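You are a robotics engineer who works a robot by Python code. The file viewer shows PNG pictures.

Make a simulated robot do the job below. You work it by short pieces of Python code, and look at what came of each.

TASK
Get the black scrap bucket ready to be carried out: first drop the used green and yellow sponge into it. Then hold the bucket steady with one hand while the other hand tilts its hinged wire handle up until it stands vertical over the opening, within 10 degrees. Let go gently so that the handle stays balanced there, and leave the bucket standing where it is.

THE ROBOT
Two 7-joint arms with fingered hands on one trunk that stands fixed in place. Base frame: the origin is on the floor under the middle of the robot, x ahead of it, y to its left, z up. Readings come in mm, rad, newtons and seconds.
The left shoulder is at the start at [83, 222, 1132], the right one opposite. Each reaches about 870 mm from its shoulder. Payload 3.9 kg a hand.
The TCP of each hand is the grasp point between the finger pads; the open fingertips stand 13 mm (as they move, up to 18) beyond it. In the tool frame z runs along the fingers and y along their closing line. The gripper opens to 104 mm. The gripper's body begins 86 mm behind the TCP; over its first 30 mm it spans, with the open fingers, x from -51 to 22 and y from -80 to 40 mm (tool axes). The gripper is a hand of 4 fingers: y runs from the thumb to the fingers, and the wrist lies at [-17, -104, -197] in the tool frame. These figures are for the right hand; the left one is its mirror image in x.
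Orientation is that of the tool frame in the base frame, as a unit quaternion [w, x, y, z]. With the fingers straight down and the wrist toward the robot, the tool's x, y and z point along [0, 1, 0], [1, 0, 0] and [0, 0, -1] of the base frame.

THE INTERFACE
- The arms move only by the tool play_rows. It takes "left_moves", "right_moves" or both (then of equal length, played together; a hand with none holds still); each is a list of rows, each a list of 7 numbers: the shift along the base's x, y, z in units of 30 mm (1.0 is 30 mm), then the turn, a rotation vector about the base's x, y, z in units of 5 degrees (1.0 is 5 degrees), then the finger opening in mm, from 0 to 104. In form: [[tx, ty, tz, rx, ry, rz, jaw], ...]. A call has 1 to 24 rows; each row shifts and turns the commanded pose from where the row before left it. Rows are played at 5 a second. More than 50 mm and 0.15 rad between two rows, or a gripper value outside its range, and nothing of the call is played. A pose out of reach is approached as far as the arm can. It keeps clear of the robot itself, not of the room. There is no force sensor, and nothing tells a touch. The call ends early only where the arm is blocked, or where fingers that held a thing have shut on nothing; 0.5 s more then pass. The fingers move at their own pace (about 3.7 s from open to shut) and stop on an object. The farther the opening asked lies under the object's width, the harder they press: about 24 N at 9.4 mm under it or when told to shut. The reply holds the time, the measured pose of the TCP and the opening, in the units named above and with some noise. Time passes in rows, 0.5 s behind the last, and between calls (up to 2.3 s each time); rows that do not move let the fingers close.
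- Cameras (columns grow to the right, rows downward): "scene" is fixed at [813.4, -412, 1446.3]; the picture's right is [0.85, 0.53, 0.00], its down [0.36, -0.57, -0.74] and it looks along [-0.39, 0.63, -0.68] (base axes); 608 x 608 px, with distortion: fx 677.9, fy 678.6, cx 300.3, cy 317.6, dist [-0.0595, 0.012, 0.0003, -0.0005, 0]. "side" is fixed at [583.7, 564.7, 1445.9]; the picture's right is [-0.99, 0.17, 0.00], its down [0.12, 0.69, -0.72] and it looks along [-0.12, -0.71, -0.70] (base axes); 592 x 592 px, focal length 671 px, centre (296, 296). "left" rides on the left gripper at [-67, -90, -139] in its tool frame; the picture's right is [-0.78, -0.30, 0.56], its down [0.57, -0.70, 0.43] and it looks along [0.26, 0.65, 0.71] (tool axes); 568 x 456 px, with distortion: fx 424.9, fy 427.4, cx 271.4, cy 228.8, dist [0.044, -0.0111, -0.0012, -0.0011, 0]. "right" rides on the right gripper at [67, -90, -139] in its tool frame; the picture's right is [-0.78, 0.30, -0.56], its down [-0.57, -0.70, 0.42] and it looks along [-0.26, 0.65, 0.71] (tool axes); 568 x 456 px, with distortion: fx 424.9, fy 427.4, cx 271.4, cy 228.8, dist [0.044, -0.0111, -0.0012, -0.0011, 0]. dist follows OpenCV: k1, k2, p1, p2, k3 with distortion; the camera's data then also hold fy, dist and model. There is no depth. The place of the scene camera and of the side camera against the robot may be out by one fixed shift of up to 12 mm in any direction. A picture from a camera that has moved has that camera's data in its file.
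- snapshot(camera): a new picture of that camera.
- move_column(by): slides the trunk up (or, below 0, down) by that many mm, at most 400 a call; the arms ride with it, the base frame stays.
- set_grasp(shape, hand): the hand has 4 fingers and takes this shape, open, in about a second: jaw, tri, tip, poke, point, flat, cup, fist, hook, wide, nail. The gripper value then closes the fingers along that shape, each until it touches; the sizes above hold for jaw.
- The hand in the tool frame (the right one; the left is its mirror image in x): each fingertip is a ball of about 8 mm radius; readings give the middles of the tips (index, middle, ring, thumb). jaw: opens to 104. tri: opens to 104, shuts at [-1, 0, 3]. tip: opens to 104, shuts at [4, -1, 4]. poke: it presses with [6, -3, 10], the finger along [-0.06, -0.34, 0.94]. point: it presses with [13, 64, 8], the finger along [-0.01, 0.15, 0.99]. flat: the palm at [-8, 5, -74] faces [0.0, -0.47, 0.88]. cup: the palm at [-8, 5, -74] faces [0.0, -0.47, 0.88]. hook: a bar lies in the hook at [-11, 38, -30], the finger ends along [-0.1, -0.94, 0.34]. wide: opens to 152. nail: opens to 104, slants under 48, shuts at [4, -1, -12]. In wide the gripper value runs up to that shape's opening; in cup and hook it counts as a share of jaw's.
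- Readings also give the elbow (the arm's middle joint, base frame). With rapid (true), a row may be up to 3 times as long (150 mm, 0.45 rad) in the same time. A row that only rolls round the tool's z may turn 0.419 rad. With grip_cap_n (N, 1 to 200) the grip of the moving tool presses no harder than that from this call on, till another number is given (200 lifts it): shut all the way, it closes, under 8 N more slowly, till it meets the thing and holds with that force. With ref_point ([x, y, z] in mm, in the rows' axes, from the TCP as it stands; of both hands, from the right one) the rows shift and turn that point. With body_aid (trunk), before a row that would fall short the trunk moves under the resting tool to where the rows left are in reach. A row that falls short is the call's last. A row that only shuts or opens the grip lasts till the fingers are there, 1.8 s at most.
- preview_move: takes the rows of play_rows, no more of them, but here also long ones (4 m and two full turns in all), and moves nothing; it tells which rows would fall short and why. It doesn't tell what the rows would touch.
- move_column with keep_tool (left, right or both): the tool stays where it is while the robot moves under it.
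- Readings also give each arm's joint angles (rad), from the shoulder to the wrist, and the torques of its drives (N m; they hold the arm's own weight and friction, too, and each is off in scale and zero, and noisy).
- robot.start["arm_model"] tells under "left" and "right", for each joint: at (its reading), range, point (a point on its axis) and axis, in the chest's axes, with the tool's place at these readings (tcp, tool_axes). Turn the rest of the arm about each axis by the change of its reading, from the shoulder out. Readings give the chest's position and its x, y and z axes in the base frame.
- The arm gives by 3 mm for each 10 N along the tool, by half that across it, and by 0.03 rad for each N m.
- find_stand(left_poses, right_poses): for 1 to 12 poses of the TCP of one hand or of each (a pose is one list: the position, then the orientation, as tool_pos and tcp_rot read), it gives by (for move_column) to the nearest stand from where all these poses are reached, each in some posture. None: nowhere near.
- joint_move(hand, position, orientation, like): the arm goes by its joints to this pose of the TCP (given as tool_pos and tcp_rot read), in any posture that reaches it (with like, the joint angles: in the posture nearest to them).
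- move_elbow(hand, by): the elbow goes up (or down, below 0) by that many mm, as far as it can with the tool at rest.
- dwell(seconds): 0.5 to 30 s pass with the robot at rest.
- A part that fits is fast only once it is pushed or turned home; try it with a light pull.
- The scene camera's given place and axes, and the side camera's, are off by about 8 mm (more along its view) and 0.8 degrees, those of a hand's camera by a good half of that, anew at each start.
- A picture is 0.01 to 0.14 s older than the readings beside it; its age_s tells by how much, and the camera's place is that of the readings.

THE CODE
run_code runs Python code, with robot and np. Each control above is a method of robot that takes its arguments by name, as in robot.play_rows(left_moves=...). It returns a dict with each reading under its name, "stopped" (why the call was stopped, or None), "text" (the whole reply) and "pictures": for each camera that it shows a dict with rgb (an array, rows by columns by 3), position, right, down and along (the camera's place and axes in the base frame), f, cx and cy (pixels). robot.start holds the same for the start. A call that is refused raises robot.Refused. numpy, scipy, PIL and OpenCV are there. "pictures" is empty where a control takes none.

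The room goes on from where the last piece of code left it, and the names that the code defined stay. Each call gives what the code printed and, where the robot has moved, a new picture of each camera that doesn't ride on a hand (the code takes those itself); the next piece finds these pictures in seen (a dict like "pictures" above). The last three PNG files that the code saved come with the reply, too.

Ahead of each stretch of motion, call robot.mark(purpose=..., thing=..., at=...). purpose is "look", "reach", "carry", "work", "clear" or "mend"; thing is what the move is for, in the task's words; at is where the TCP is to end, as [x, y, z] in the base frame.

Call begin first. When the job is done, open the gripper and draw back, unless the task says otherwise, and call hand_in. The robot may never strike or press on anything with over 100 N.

Request:
begin()

```text
The code runs in /workdir/runs/start0.
t: 0.0
left_tool_pos: [536.3, 282.8, 1109.4]
left_tcp_rot: [0.0, 0.706, 0.708, -0.001]
left_grip_width: 103.8
left_shape: jaw
left_fingertips: [[-12.3, 58.9, 4.1], [10.8, 59.9, 4.0], [35.0, 60.3, -0.1], [0.0, -59.5, 0.8]]
left_joint angles: [0.703, 0.934, -0.003, 2.157, 0.976, -1.963, 0.672]
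left_joint torques: [11.78, 7.64, 5.84, 2.61, -0.9, 0.55, 0.04]
left_elbow: [256.0, 432.3, 1031.3]
right_tool_pos: [563.1, -226.7, 1057.1]
right_tcp_rot: [-0.001, 0.707, 0.707, 0.0]
right_grip_width: 103.5
right_shape: jaw
right_fingertips: [[11.1, 58.9, 3.5], [-10.9, 59.6, 4.1], [-34.3, 59.2, -1.0], [-0.1, -59.4, 2.0]]
right_joint angles: [0.787, 1.194, -0.401, 2.183, 1.065, -1.613, 0.929]
right_joint torques: [12.66, 5.31, 9.38, 0.56, -1.2, 0.49, -0.12]
right_elbow: [240.5, -463.2, 1085.8]
trunk travel left (down, up): [-580.0, 360.0]
chest position: [0.9, 0.3, 1127.7]
chest axes: [[1.0, -0.0002, -0.0002], [0.0002, 1.0, 0.0], [0.0002, 0.0, 1.0]]
at 0 s; pictures: scene, side
```

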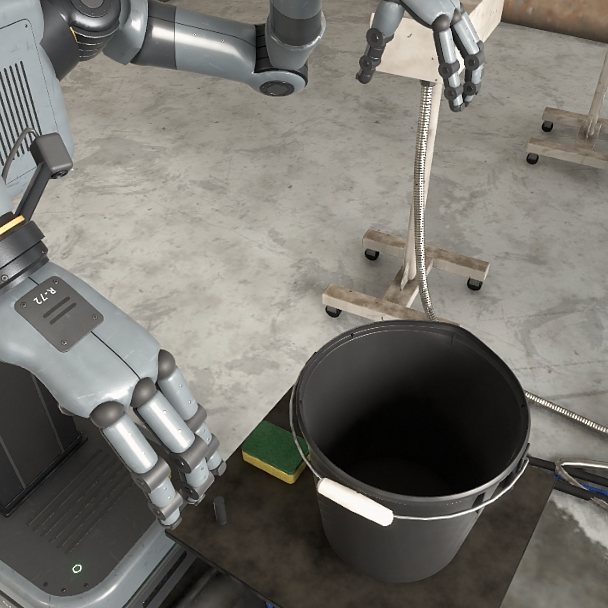

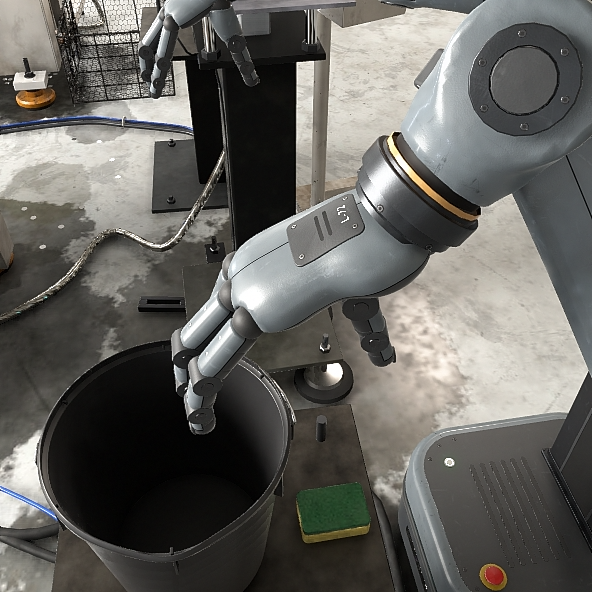

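```python
from PIL import Image
import cv2, json
print(robot.start.keys())
print(robot.start['arm_model'])
P={}
for c in ['scene','side','left','right']:
    r=robot.snapshot(camera=c)
    p=r['pictures'][c]; P[c]=p
    print(c,{k:v for k,v in p.items() if k!='rgb'})
def save(p,name,box=None,s=2):
    im=Image.fromarray(p['rgb'] if isinstance(p,dict) else p)
    if box: im=im.crop(box)
    im=im.resize((int(im.width*s),int(im.height*s)),Image.LANCZOS); im.save(name)
save(P['left'],'l.png'); save(P['right'],'r.png')
save(P['scene'],'s.png',(180,290,580,608),3)
```

```text
dict_keys(['stopped', 'text', 't', 'left_tool_pos', 'left_tcp_rot', 'left_grip_width', 'left_shape', 'left_fingertips', 'left_joint angles', 'left_joint torques', 'left_elbow', 'right_tool_pos', 'right_tcp_rot', 'right_grip_width', 'right_shape', 'right_fingertips', 'right_joint angles', 'right_joint torques', 'right_elbow', 'trunk travel left (down, up)', 'chest position', 'chest axes', 'pictures', 'arm_model'])
{'left': {'at': [0.70267, 0.93323, -0.00367, 2.15688, 0.97581, -1.96315, 0.67125], 'range': [[-1.15192, 2.96706], [-0.40143, 2.56563], [-2.56563, 2.56563], [0.03491, 2.51327], [-2.86234, 2.86234], [-2.00713, 2.00713], [-3.00197, 3.00197]], 'point': [[69.8, 153.5, 0.1], [83.1, 221.6, 4.7], [128.3, 286.4, -31.1], [256.5, 431.9, -96.3], [320.1, 384.6, -15.6], [431.5, 299.8, 179.0], [464.5, 299.7, 135.1]], 'axis': [[0.0001, -0.9553, -0.2955], [0.763, -0.191, 0.6175], [-0.521, -0.7471, 0.4128], [0.3797, -0.636, -0.6718], [-0.3487, 0.5742, -0.7407], [-0.4968, -0.7834, -0.3734], [-0.601, 0.0002, 0.7992]], 'slides': [False, False, False, False, False, False, False], 'tcp': [535.7, 282.9, -17.6], 'tool_axes': [[-0.0004, 1.0, -0.0006], [1.0, 0.0004, -0.001], [-0.001, -0.0006, -1.0]]}, 'right': {'at': [0.78732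, 1.19381, -0.40143, 2.18428, 1.06448, -1.61268, 0.92904], 'range': [[-1.15192, 2.96706], [-0.40143, 2.56563], [-2.56563, 2.56563], [0.03491, 2.51327], [-2.86234, 2.86234], [-2.00713, 2.00713], [-3.00197, 3.00197]], 'point': [[69.8, -153.6, 0.1], [84.4, -221.3, 5.9], [122.9, -297.2, -10.8], [238.5, -463.6, -39.4], [313.4, -391.3, 4.8], [457.6, -242.5, 125.6], [490.7, -242.5, 81.6]], 'axis': [[-0.0001, -0.9553, 0.2955], [-0.7056, -0.2094, -0.677], [0.4439, -0.8753, -0.1919], [-0.2328, -0.3195, 0.9185], [0.452, 0.8008, 0.3931], [0.6402, -0.598, 0.4823], [0.6018, 0.0002, -0.7986]], 'slides': [False, False, False, False, False, False, False], 'tcp': [562.0, -225.7, -71.0], 'tool_axes': [[-0.0007, 1.0, -0.0003], [1.0, 0.0007, 0.0], [0.0, -0.0003, -1.0]]}}
scene {'position': array([ 813.4, -412. , 1446.3]), 'right': array([0.8491, 0.5282, 0.    ]), 'down': array([ 0.3573, -0.5743, -0.7366]), 'along': array([-0.3891,  0.6254, -0.6764]), 'f': 677.9, 'cx': 300.3, 'cy': 317.6, 'fy': 678.6, 'dist': array([-0.0595,  0.012 ,  0.0003, -0.0005,  0.    ]), 'model': 'radial', 'age_s': 0.034}
side {'position': array([ 583.7,  564.7, 1445.9]), 'right': array([-0.986 ,  0.1668,  0.    ]), 'down': array([ 0.1159,  0.6854, -0.7189]), 'along': array([-0.1199, -0.7088, -0.6951]), 'f': 671.0, 'cx': 296.0, 'cy': 296.0, 'age_s': 0.033}
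left {'position': array([ 447.8,  214.8, 1250.3]), 'right': array([-0.2958, -0.7751, -0.5582]), 'down': array([-0.7031,  0.5724, -0.4221]), 'along': array([ 0.6467,  0.2676, -0.7142]), 'f': 424.9, 'cx': 271.4, 'cy': 228.8, 'fy': 427.4, 'dist': array([ 0.044 , -0.0111, -0.0012, -0.0011,  0.    ]), 'model': 'radial', 'age_s': 0.045}
right {'position': array([ 472.6, -159.8, 1194.5]), 'right': array([ 0.2969, -0.776 ,  0.5566]), 'down': array([-0.7008, -0.5729, -0.425 ]), 'along': array([ 0.6487, -0.2638, -0.7138]), 'f': 424.9, 'cx': 271.4, 'cy': 228.8, 'fy': 427.4, 'dist': array([ 0.044 , -0.0111, -0.0012, -0.0011,  0.    ]), 'model': 'radial', 'age_s': 0.025}
at 0 s; pictures: l.png, r.png, s.png
```

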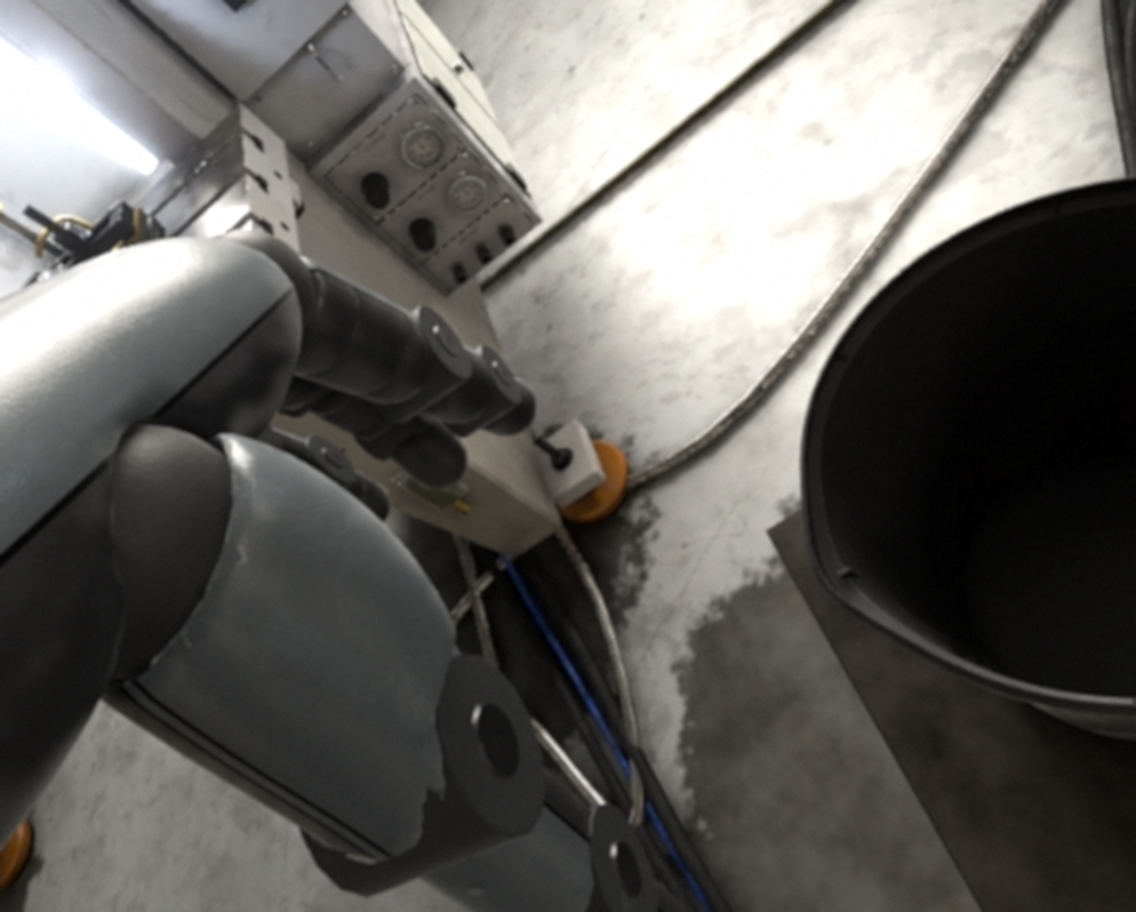

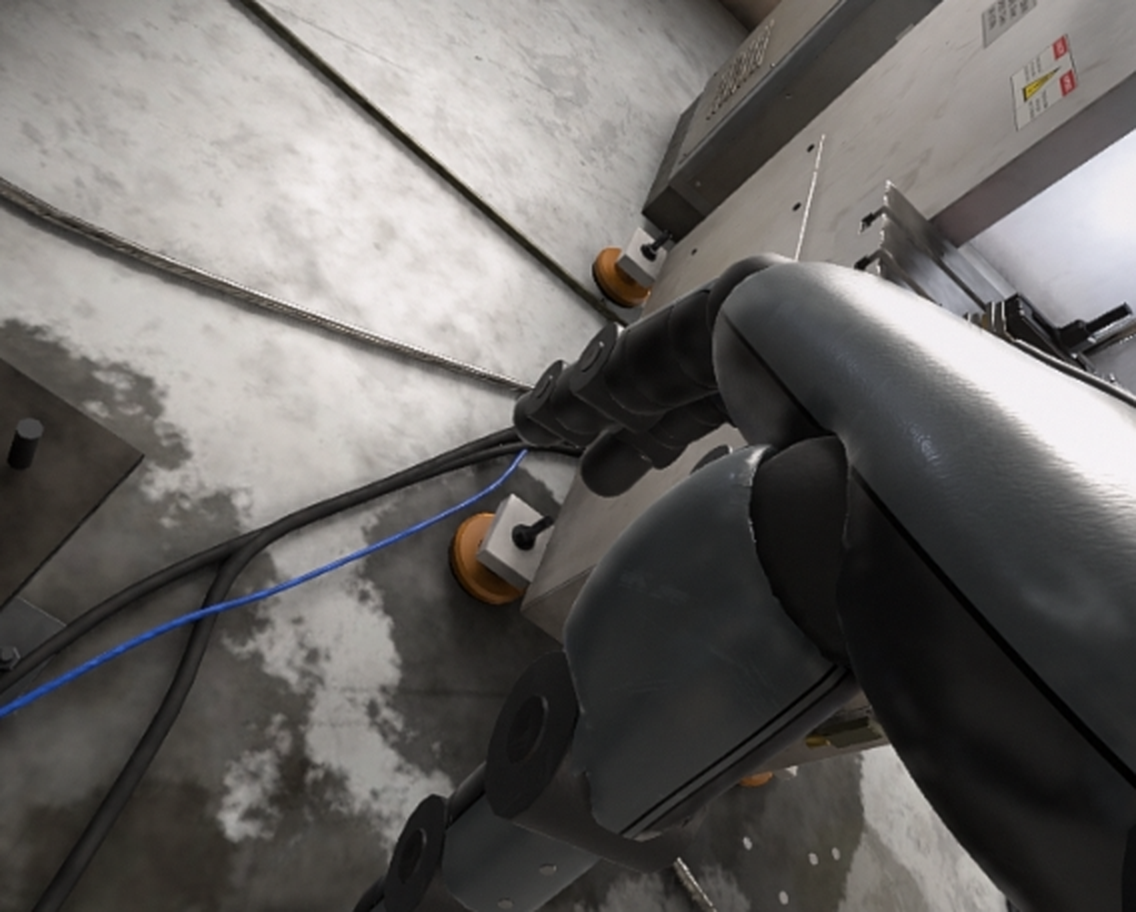

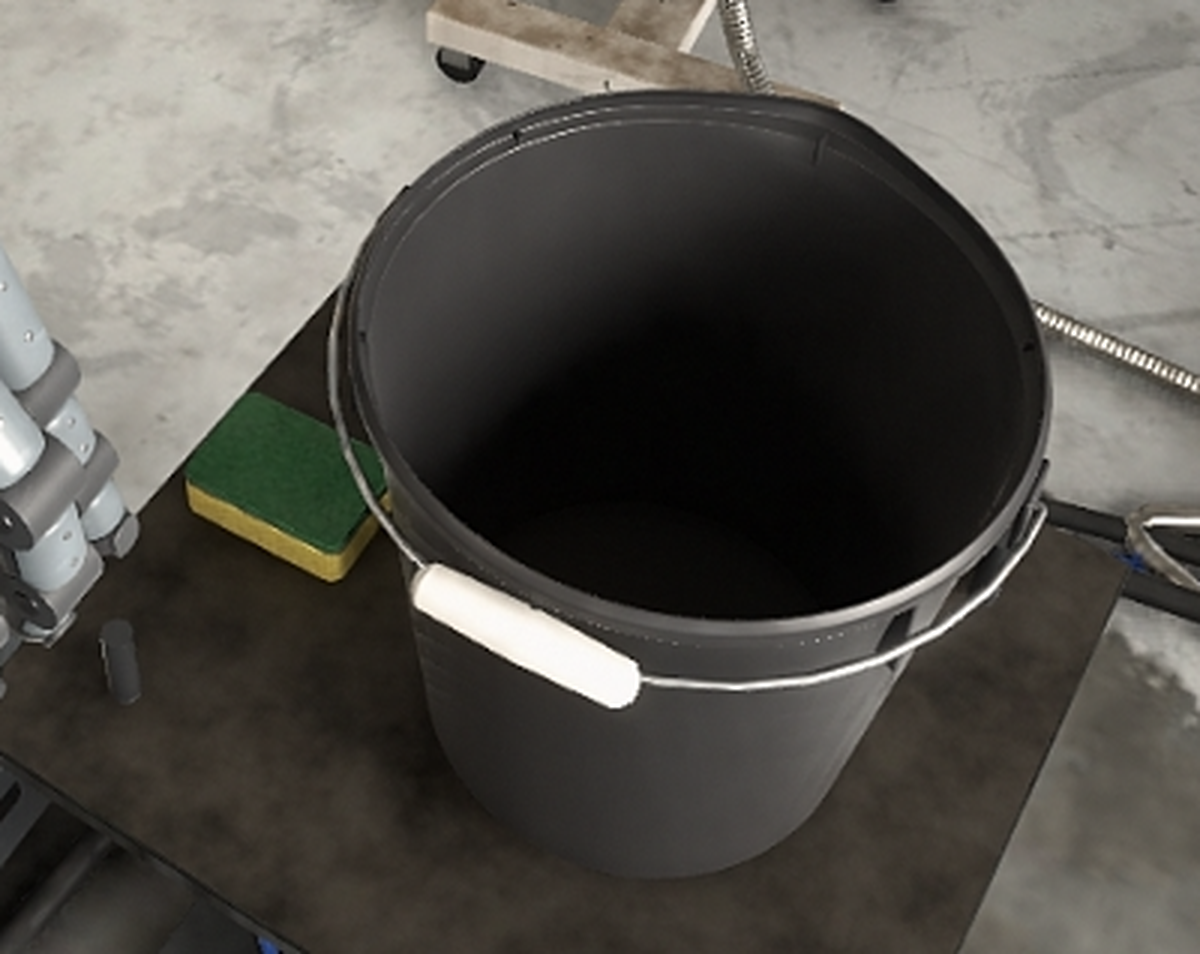

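```python
def gam(a,g=0.6): return (255*(a/255.)**g).astype(np.uint8)
save(gam(P['side']['rgb']),'a.png',(20,320,400,592),3.5)
save(gam(P['scene']['rgb']),'b.png',(200,400,330,540),8)
save(gam(P['side']['rgb']),'c.png',(260,390,390,560),7)
```

```text
at 0 s; pictures: a.png, b.png, c.png
```

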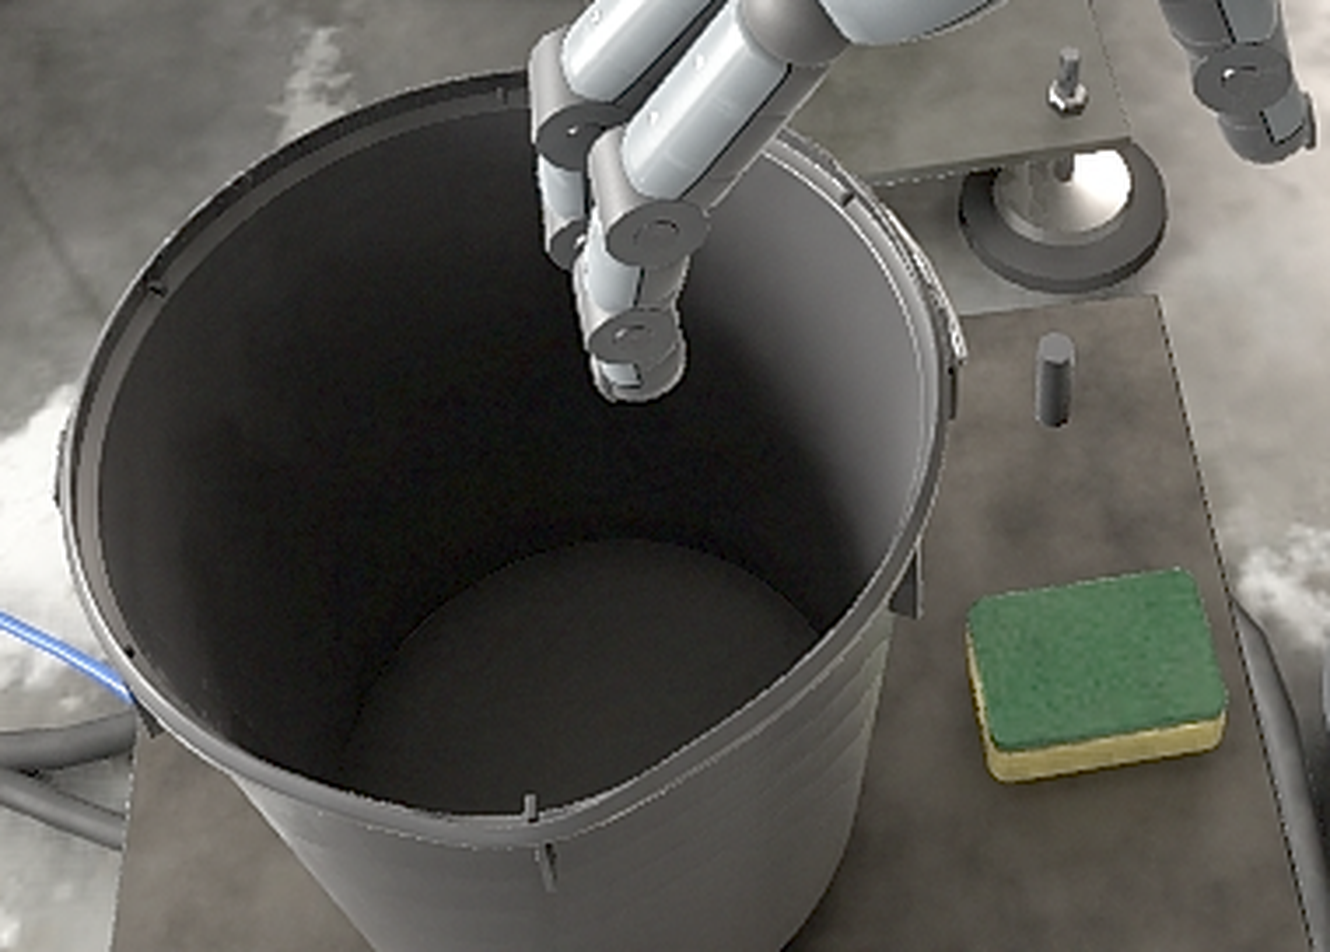

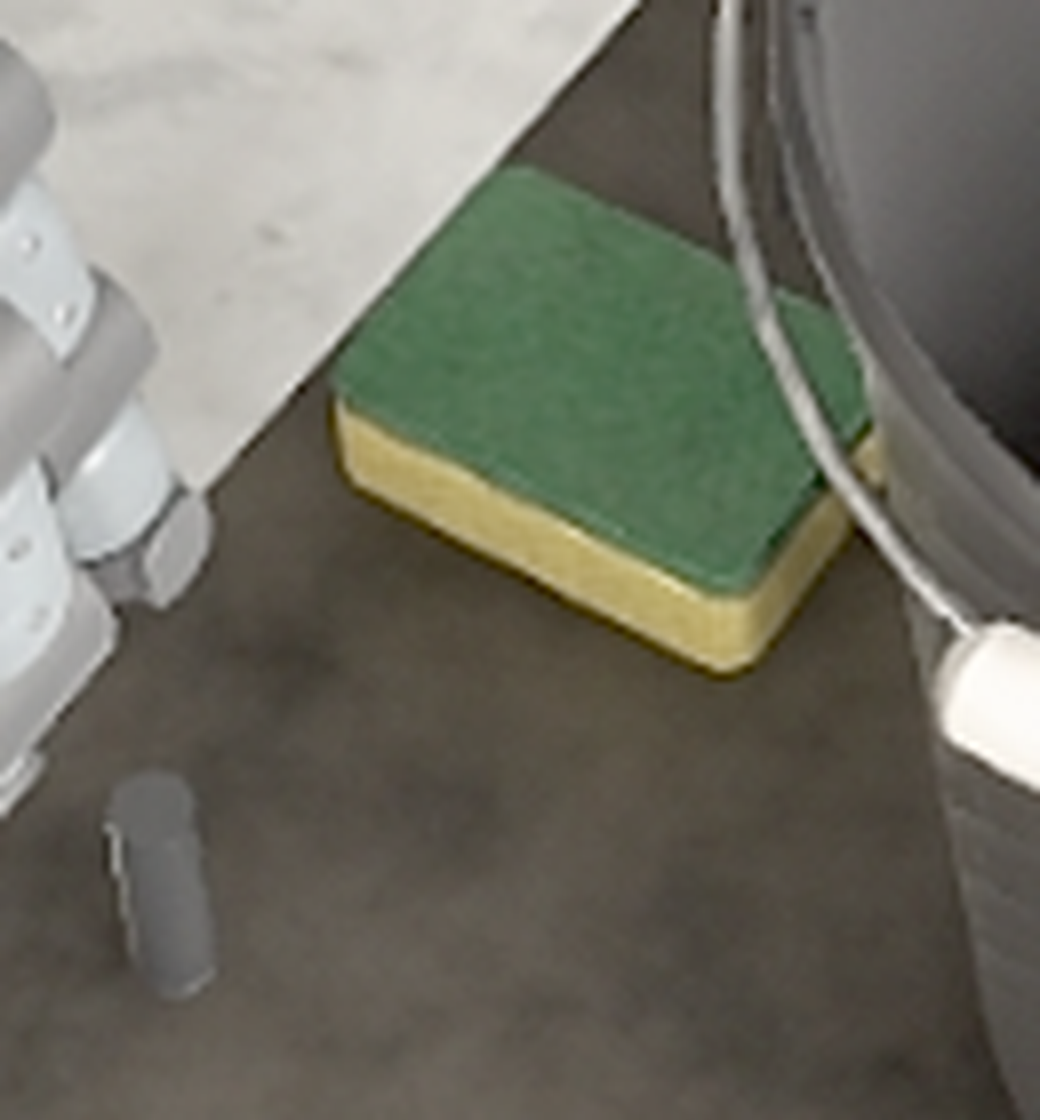

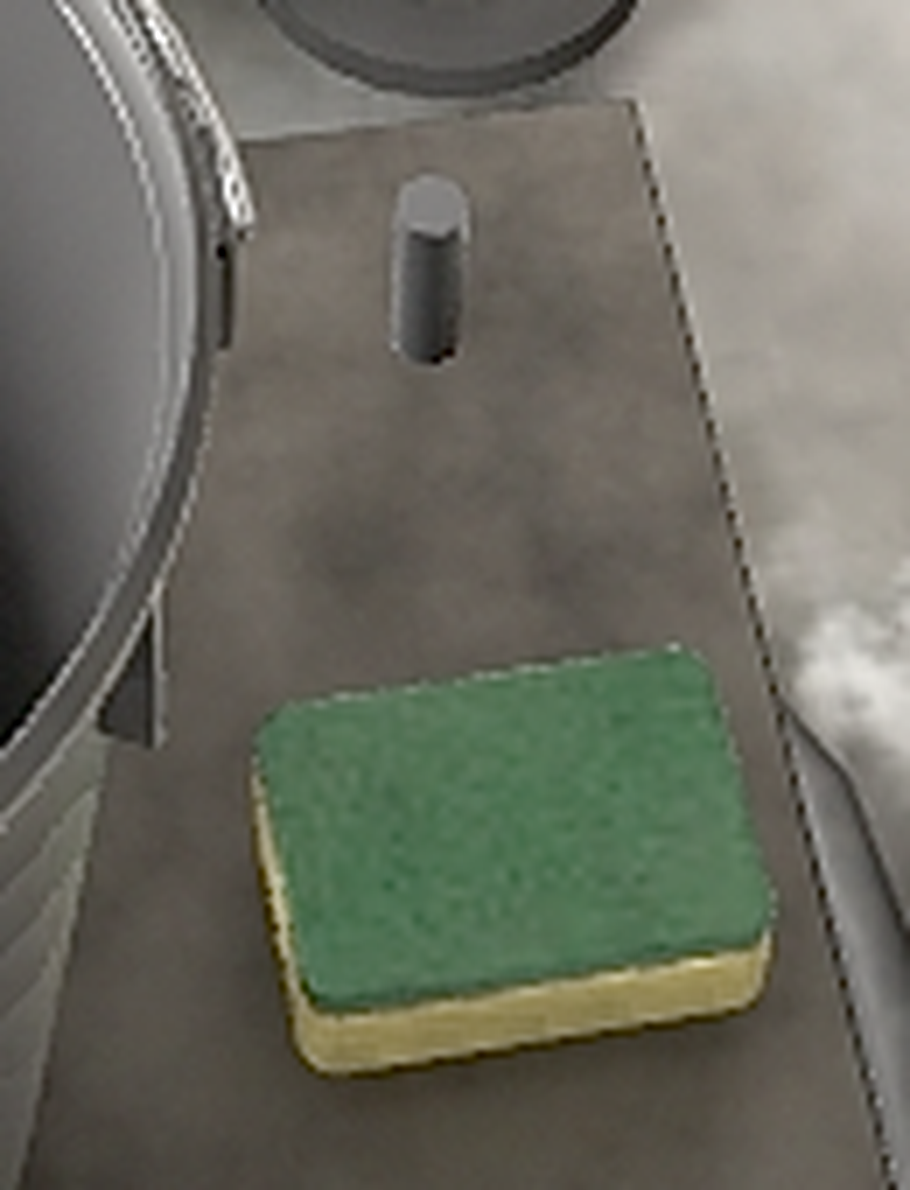

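```python
from scipy.spatial.transform import Rotation as Rot
from scipy.optimize import least_squares
np.set_printoptions(precision=1,suppress=True)
def K(p): return np.array([[p['f'],0,p['cx']],[0,p.get('fy',p['f']),p['cy']],[0,0,1.]])
def D(p): return np.array(p.get('dist',np.zeros(5)),float)
def RM(p): return np.array([p['right'],p['down'],p['along']])
def ray(p,uv):
    n=cv2.undistortPoints(np.array([[uv]],float),K(p),D(p))[0,0]
    d=RM(p).T@np.array([n[0],n[1],1]); return np.array(p['position'],float),d/np.linalg.norm(d)
def proj(p,X):
    X=np.atleast_2d(X).astype(float); c=(X-p['position'])@RM(p).T
    return cv2.projectPoints(c,np.zeros(3),np.zeros(3),K(p),D(p))[0][:,0]
def tri(obs):
    A=np.zeros((3,3));b=np.zeros(3);rs=[ray(p,uv) for p,uv in obs]
    for o,d in rs:
        M=np.eye(3)-np.outer(d,d);A+=M;b+=M@o
    X=np.linalg.solve(A,b)
    return X,[round(float(np.linalg.norm(np.cross(X-o,d))),1) for o,d in rs]
def onz(p,uv,z):
    o,d=ray(p,uv); return o+d*(z-o[2])/d[2]
def un(uv,o,s): return (o[0]+uv[0]/s-.5,o[1]+uv[1]/s-.5)
sc,sd=P['scene'],P['side']
for n,a,b in [('A',(322,382),(703,641)),('B',(518,155),(783,932)),('C',(735,603),(248,711)),('pegtop',(150,803),(432,205)),('pegbot',(180,970),(428,340))]:
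    print(n,tri([(sc,un(a,(200,400),8)),(sd,un(b,(260,390),7))]))
print('corner',tri([(sc,(165,531)),(sd,un((634,100),(260,390),7))]))
# rim marks
for n,a,b in [('spout rib',(820,145),(531,805)),('m1',(1028,347),(130,653)),('m2',(362,337),(846,197)),('hingeNear',(345,285),(960,357))]:
    print(n,tri([(sc,un(a,(180,290),3)),(sd,un(b,(20,320),3.5))]))
save(gam(sc['rgb']),'a.png',(275,310,405,490),7)
save(gam(sc['rgb']),'b.png',(410,370,550,540),7)
save(gam(P['left']['rgb'],.5),'c.png',(380,70,568,400),4)
```

```text
A (array([403.6,  79.1, 589.1]), [5.7, 5.7])
B (array([404.2, 144.7, 590.6]), [4.9, 4.9])
C (array([498.1,  79.3, 588.6]), [5.5, 5.5])
pegtop (array([440.5, -22.6, 608.3]), [5.8, 5.8])
pegbot (array([441. , -23.4, 555.1]), [4.5, 4.5])
corner (array([380.5, -81.1, 554.5]), [4.5, 4.5])
spout rib (array([649. , 248.7, 813.1]), [5.0, 5.0])
m1 (array([765. , 183.5, 813.2]), [3.1, 3.1])
m2 (array([534. ,  45.9, 811.9]), [5.2, 5.2])
hingeNear (array([499.3,  92.5, 776.8]), [8.1, 8.1])
at 0 s; pictures: a.png, b.png, c.png
```

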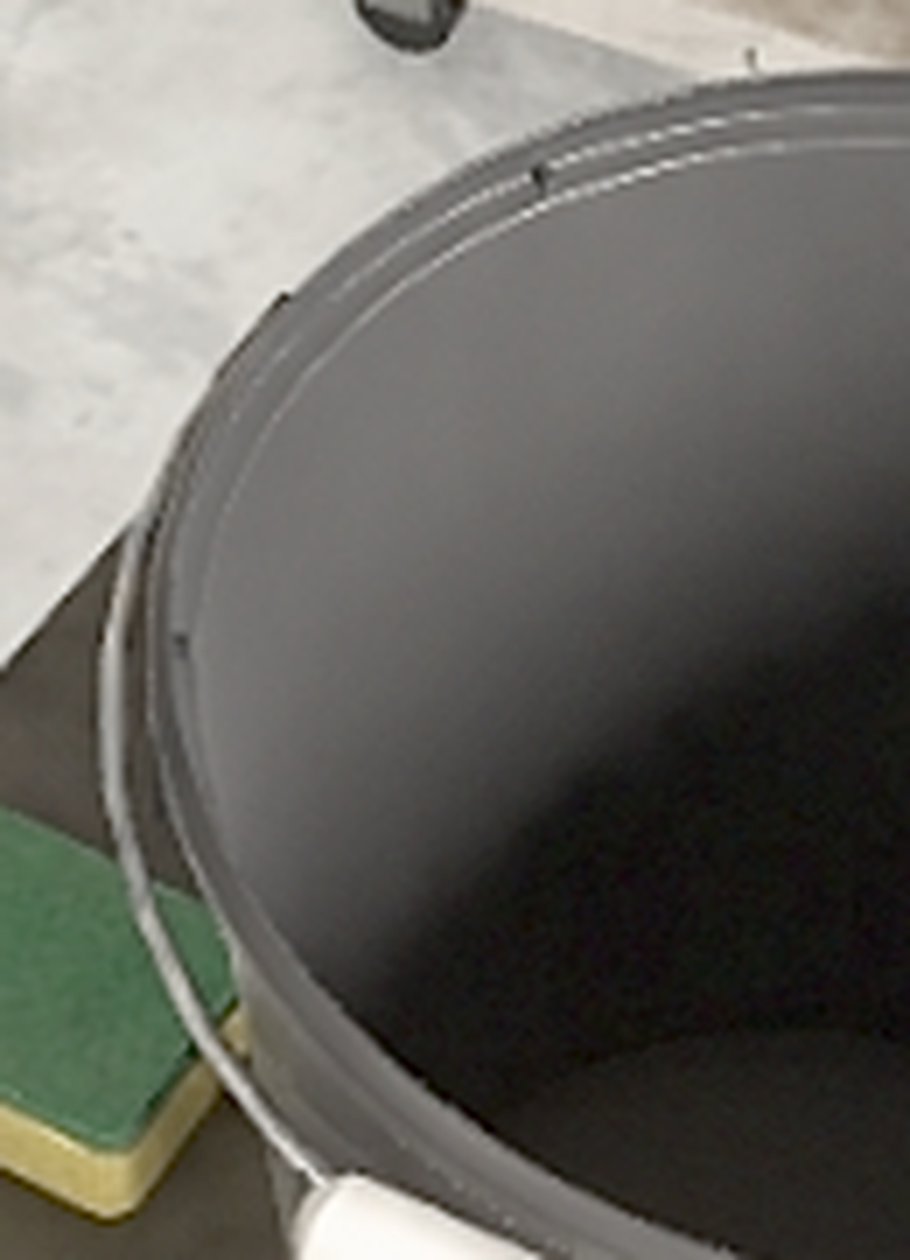

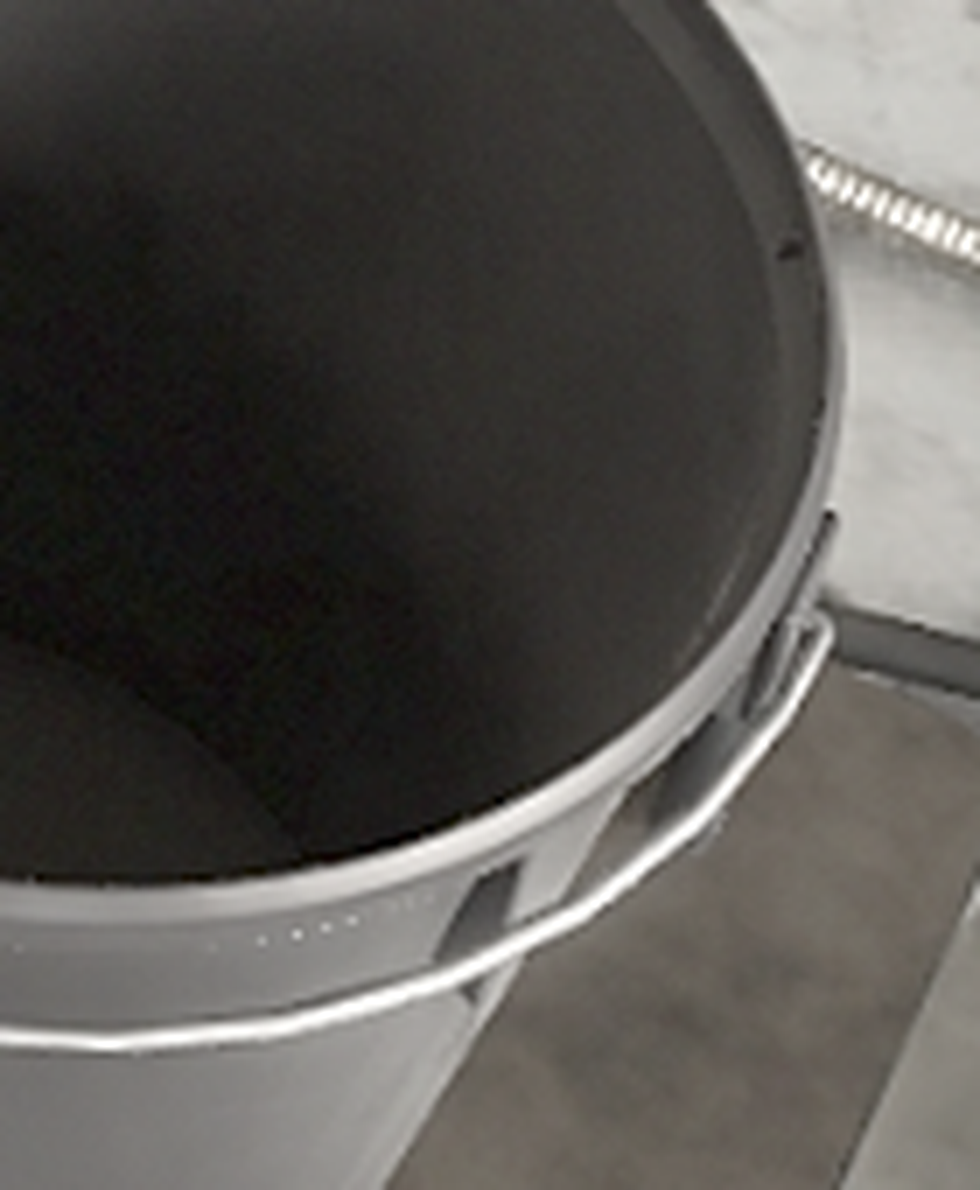

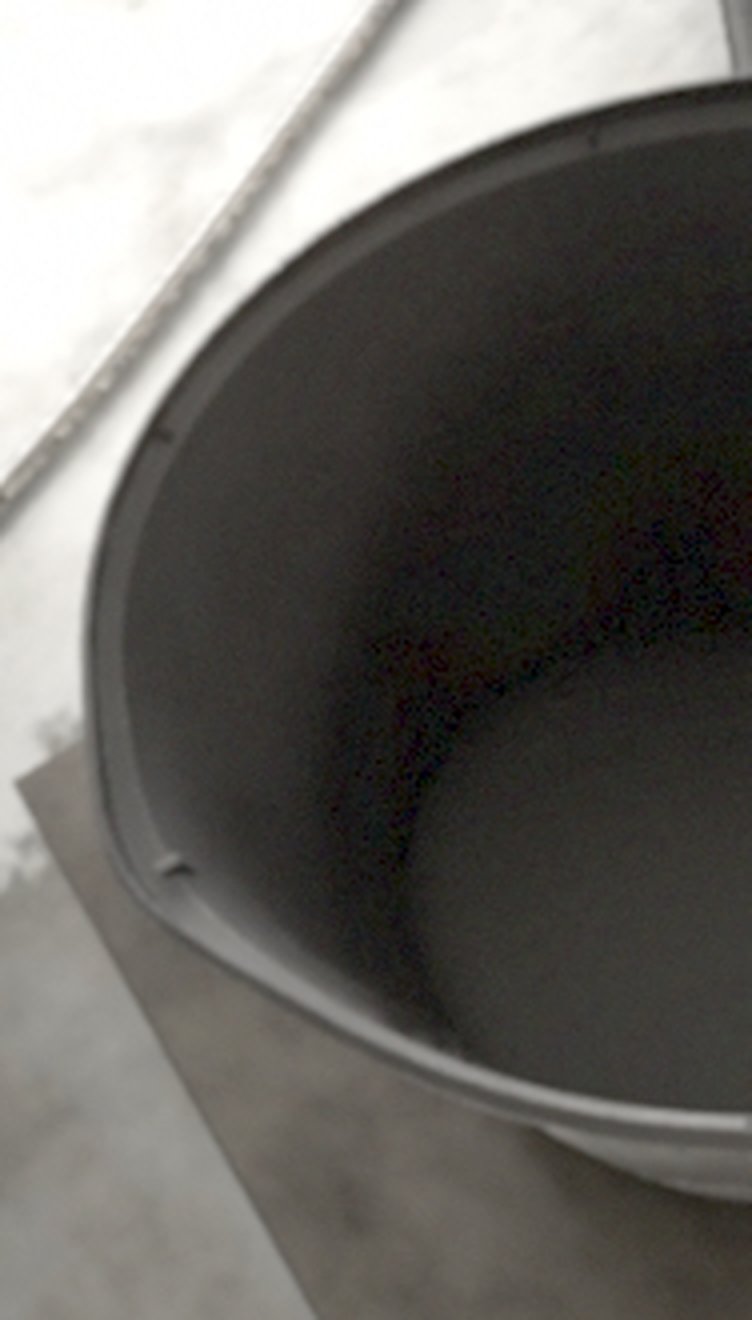

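```python
from PIL import ImageDraw
def Rq(q): return Rot.from_quat([q[1],q[2],q[3],q[0]])
def tips(r,h): return np.array(r[h+'_tool_pos'])+Rq(r[h+'_tcp_rot']).apply(np.array(r[h+'_fingertips']))
def ov(p,pts,box,s,g=0.8,lines=(),rad=None):
    im=Image.fromarray(gam(p['rgb'],g)).crop(box); im=im.resize((int(im.width*s),int(im.height*s)),Image.LANCZOS)
    d=ImageDraw.Draw(im)
    if len(pts):
      for X,uv in zip(pts,proj(p,pts)):
        u,v=(uv+.5-box[:2])*s
        r=3 if rad is None else rad*p['f']/((X-p['position'])@p['along'])*s
        d.ellipse([u-r,v-r,u+r,v+r],outline=(255,0,0))
    for L in lines:
        uv=(proj(p,L)+.5-box[:2])*s
        d.line([tuple(x) for x in uv],fill=(0,255,255),width=1)
    return im
def hcat(ims,name):
    W=sum(i.width for i in ims);H=max(i.height for i in ims);o=Image.new('RGB',(W,H));x=0
    for i in ims:o.paste(i,(x,0));x+=i.width
    o.save(name)
T=np.vstack([tips(robot.start,'left'),tips(robot.start,'right')])
hcat([ov(sc,T,(345,20,495,130),5,rad=8),ov(sc,T,(130,420,240,540),5,rad=8)],'a.png')
hcat([ov(sd,T,(125,20,275,110),5,rad=8),ov(sd,T,(160,360,240,450),5,rad=8),ov(sd,T,(345,310,405,380),5,rad=8)],'b.png')
save(gam(P['right']['rgb']),'c.png',(0,170,100,310),7)
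```

```text
at 0 s; pictures: a.png, b.png, c.png
```

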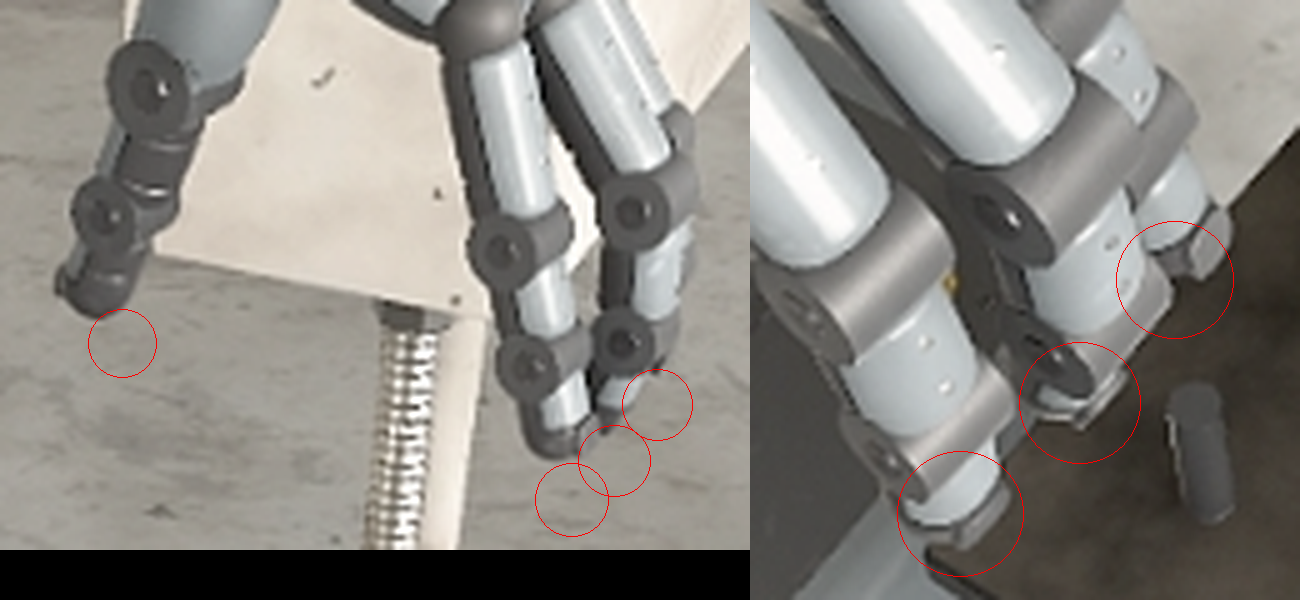

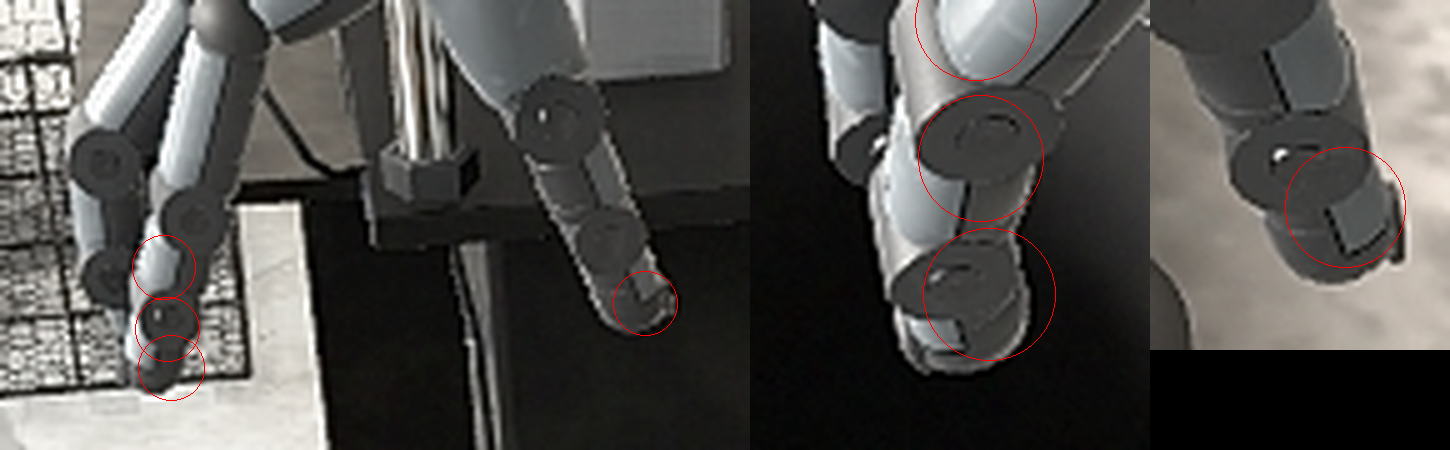

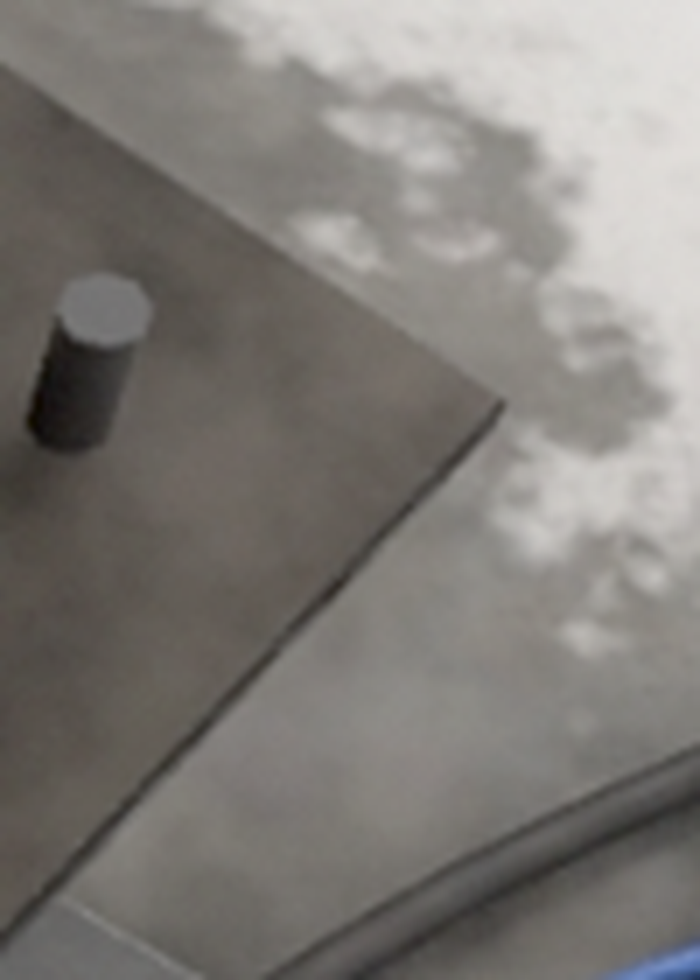

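```python
lc,rc=P['left'],P['right']
hcat([ov(lc,T[:4],(150,130,350,456),3,rad=8),ov(rc,T[4:],(160,130,380,456),3,rad=8)],'a.png')
def adj(p,x):
    q=dict(p); M=RM(p); u,s,vt=np.linalg.svd(M); M=u@vt
    q['position']=np.array(p['position'])+M.T@x[:3]
    M2=Rot.from_rotvec(x[3:6]).as_matrix()@M
    q['right'],q['down'],q['along']=M2; return q
CN=['scene','side','left','right']
known=[('scene',sc,T[3],un((98,287),(345,20),5),1.2),('scene',sc,T[0],un((552,425),(345,20),5),1.2),
('scene',sc,T[6],un((192,478),(130,420),5),4),('scene',sc,T[4],un((412,228),(130,420),5),4),
('side',sd,T[7],un((634,300),(125,20),5),1.2),('side',sd,T[4],un((157,360),(125,20),5),1.2),
('side',sd,T[2],un((214,308),(160,360),5),2),('side',sd,T[3],un((180,220),(345,310),5),2)]
s8=lambda a:('scene',sc,un(a,(200,400),8)); s3=lambda a:('scene',sc,un(a,(180,290),3))
d7=lambda a:('side',sd,un(a,(260,390),7)); d3=lambda a:('side',sd,un(a,(20,320),3.5)); l4=lambda a:('left',lc,un(a,(380,70),4))
feat={'A':[s8((322,382)),d7((703,641))],'B':[s8((518,155)),d7((783,932))],'C':[s8((735,603)),d7((248,711))],
'peg':[s8((150,803)),d7((432,205))],'c1':[('scene',sc,(165,531)),d7((634,100))],'c2':[s3((1130,562)),l4((17,782))],
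'rib':[s3((820,145)),d3((531,805)),l4((172,865))],'m1':[s3((1028,347)),d3((130,653)),l4((163,436))],
'm2':[s3((362,337)),d3((846,197))],'m3':[d3((155,288)),l4((597,138))]}
def BA(verbose=True):
    names=list(feat); X0=[tri([(p,uv) for c,p,uv in feat[n]])[0] for n in names]
    def res(v):
        cam={c:v[6*i:6*i+6] for i,c in enumerate(CN)}; X=dict(zip(names,v[24:].reshape(-1,3))); r=[]
        for c in CN:
            st,sr=(8,.009) if c in('scene','side') else (3,.005)
            r+=list(cam[c][:3]/st)+list(cam[c][3:]/sr)
        for c,p,Xk,uv,s in known: r+=list((proj(adj(p,cam[c]),Xk)[0]-uv)/s)
        for n in names:
            for c,p,uv in feat[n]: r+=list((proj(adj(p,cam[c]),X[n])[0]-uv)/1.0)
        r+=[X['m1'][2]-X['m2'][2],X['m1'][2]-X['m3'][2],(X['c1'][2]-X['c2'][2])]
        return np.array(r)
    s=least_squares(res,np.r_[np.zeros(24),np.ravel(X0)],x_scale='jac')
    cam={c:s.x[6*i:6*i+6] for i,c in enumerate(CN)}; X=dict(zip(names,s.x[24:].reshape(-1,3)))
    if verbose:
        print(s.cost)
        for c in CN: print(c,cam[c][:3],np.degrees(cam[c][3:]))
        for n in names: print(n,X[n])
    return cam,X
CAM,X=BA()
```

```text
7.3549977705203
scene [0.9 5.7 6.4] [ 0.4 -0.2 -0.5]
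side [ 1.8 -2.1  3. ] [ 0.1 -0.1  0. ]
left [ 2.7  0.6 -0.2] [ 0.2 -0.1  0.1]
right [-0.  0. -0.] [ 0. -0.  0.]
A [403.9  75.8 578.9]
B [404.5 141.3 579.6]
C [498.7  75.1 577.8]
peg [440.6 -26.2 599.3]
c1 [380.4 -84.2 546.4]
c2 [841.7 300.  546.5]
rib [651.7 243.7 801.8]
m1 [768.1 176.8 802.8]
m2 [535.   41.5 803.1]
m3 [769.8  40.2 802.4]
at 0 s; pictures: a.png
```

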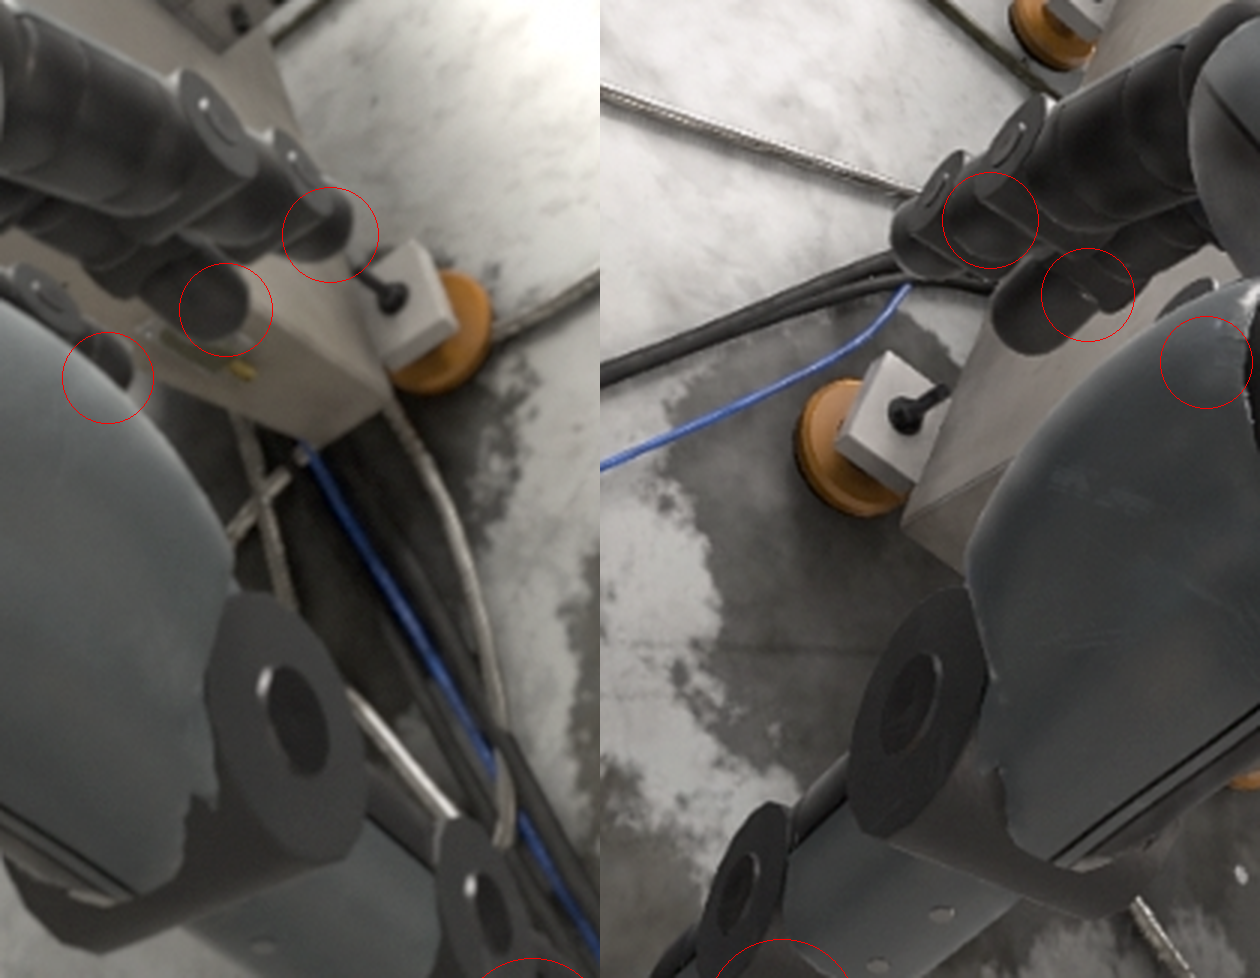

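```python
known+= [('left',lc,T[0],un((312,223),(150,130),3),2.5),('left',lc,T[1],un((208,303),(150,130),3),2.5),
('right',rc,T[4],un((330,238),(160,130),3),2.5),('right',rc,T[5],un((433,315),(160,130),3),2.5)]
CAM,X=BA()
S=adj(sc,CAM['scene']);Sd=adj(sd,CAM['side']);L=adj(lc,CAM['left']);Rr=adj(rc,CAM['right'])
print('corner3',onz(Rr,un((503,400),(0,170),7),X['c1'][2]),'peg2',onz(Rr,un((104,310),(0,170),7),X['peg'][2]))
C=(X['m1']+X['m2'])/2
def circ(c,r,z): 
    t=np.linspace(0,2*np.pi,100); return np.c_[c[0]+r*np.cos(t),c[1]+r*np.sin(t),0*t+z]
lines=[circ(C,141,C[2]+6),circ(C,98,X['c1'][2])]
ov(S,[],(270,300,550,600),4,lines=lines,g=.6).save('a.png')
ov(Sd,[],(20,320,320,592),4,lines=lines,g=.6).save('b.png')
def ony(p,uv,y):
    o,d=ray(p,uv); return o+d*(y-o[1])/d[1]
print(C,'hinge far',ony(S,un((822,622),(410,370),7),C[1]),'near',ony(Sd,un((243,228),(260,390),7),C[1]))
for z in [760,770,780,790,800,810]:
    print(z,onz(S,un((422,583),(180,290),3),z),onz(S,un((632,683),(180,290),3),z))
```

```text
12.424700620845154
scene [0.9 5.8 6.4] [ 0.4 -0.2 -0.5]
side [ 1.7 -2.1  2.8] [ 0.1 -0.1  0. ]
left [ 2.6  0.9 -0.1] [ 0.2 -0.1  0.1]
right [ 8.  -2.6 -0.2] [-0.1 -0.3 -0. ]
A [403.7  75.9 578.8]
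B [404.3 141.5 579.5]
C [498.5  75.3 577.6]
peg [440.4 -26.1 599.2]
c1 [380.2 -84.2 546.3]
c2 [841.6 300.1 546.4]
rib [651.6 243.8 801.7]
m1 [768.  176.9 802.7]
m2 [534.9  41.6 803. ]
m3 [769.7  40.3 802.3]
corner3 [825.9 -99.1 546.3] peg2 [768.8 -39.5 599.2]
[651.5 109.2 802.8] hinge far [797.4 109.2 795.7] near [505.6 109.2 794.7]
760 [600.2 -20.9 760. ] [689.3 -18.2 760. ]
770 [603.3 -26.7 770. ] [691.1 -24.  770. ]
780 [606.5 -32.5 780. ] [692.9 -29.8 780. ]
790 [609.6 -38.2 790. ] [694.8 -35.6 790. ]
800 [612.8 -44.  800. ] [696.6 -41.4 800. ]
810 [615.9 -49.7 810. ] [698.4 -47.2 810. ]
at 0 s; pictures: a.png, b.png
```

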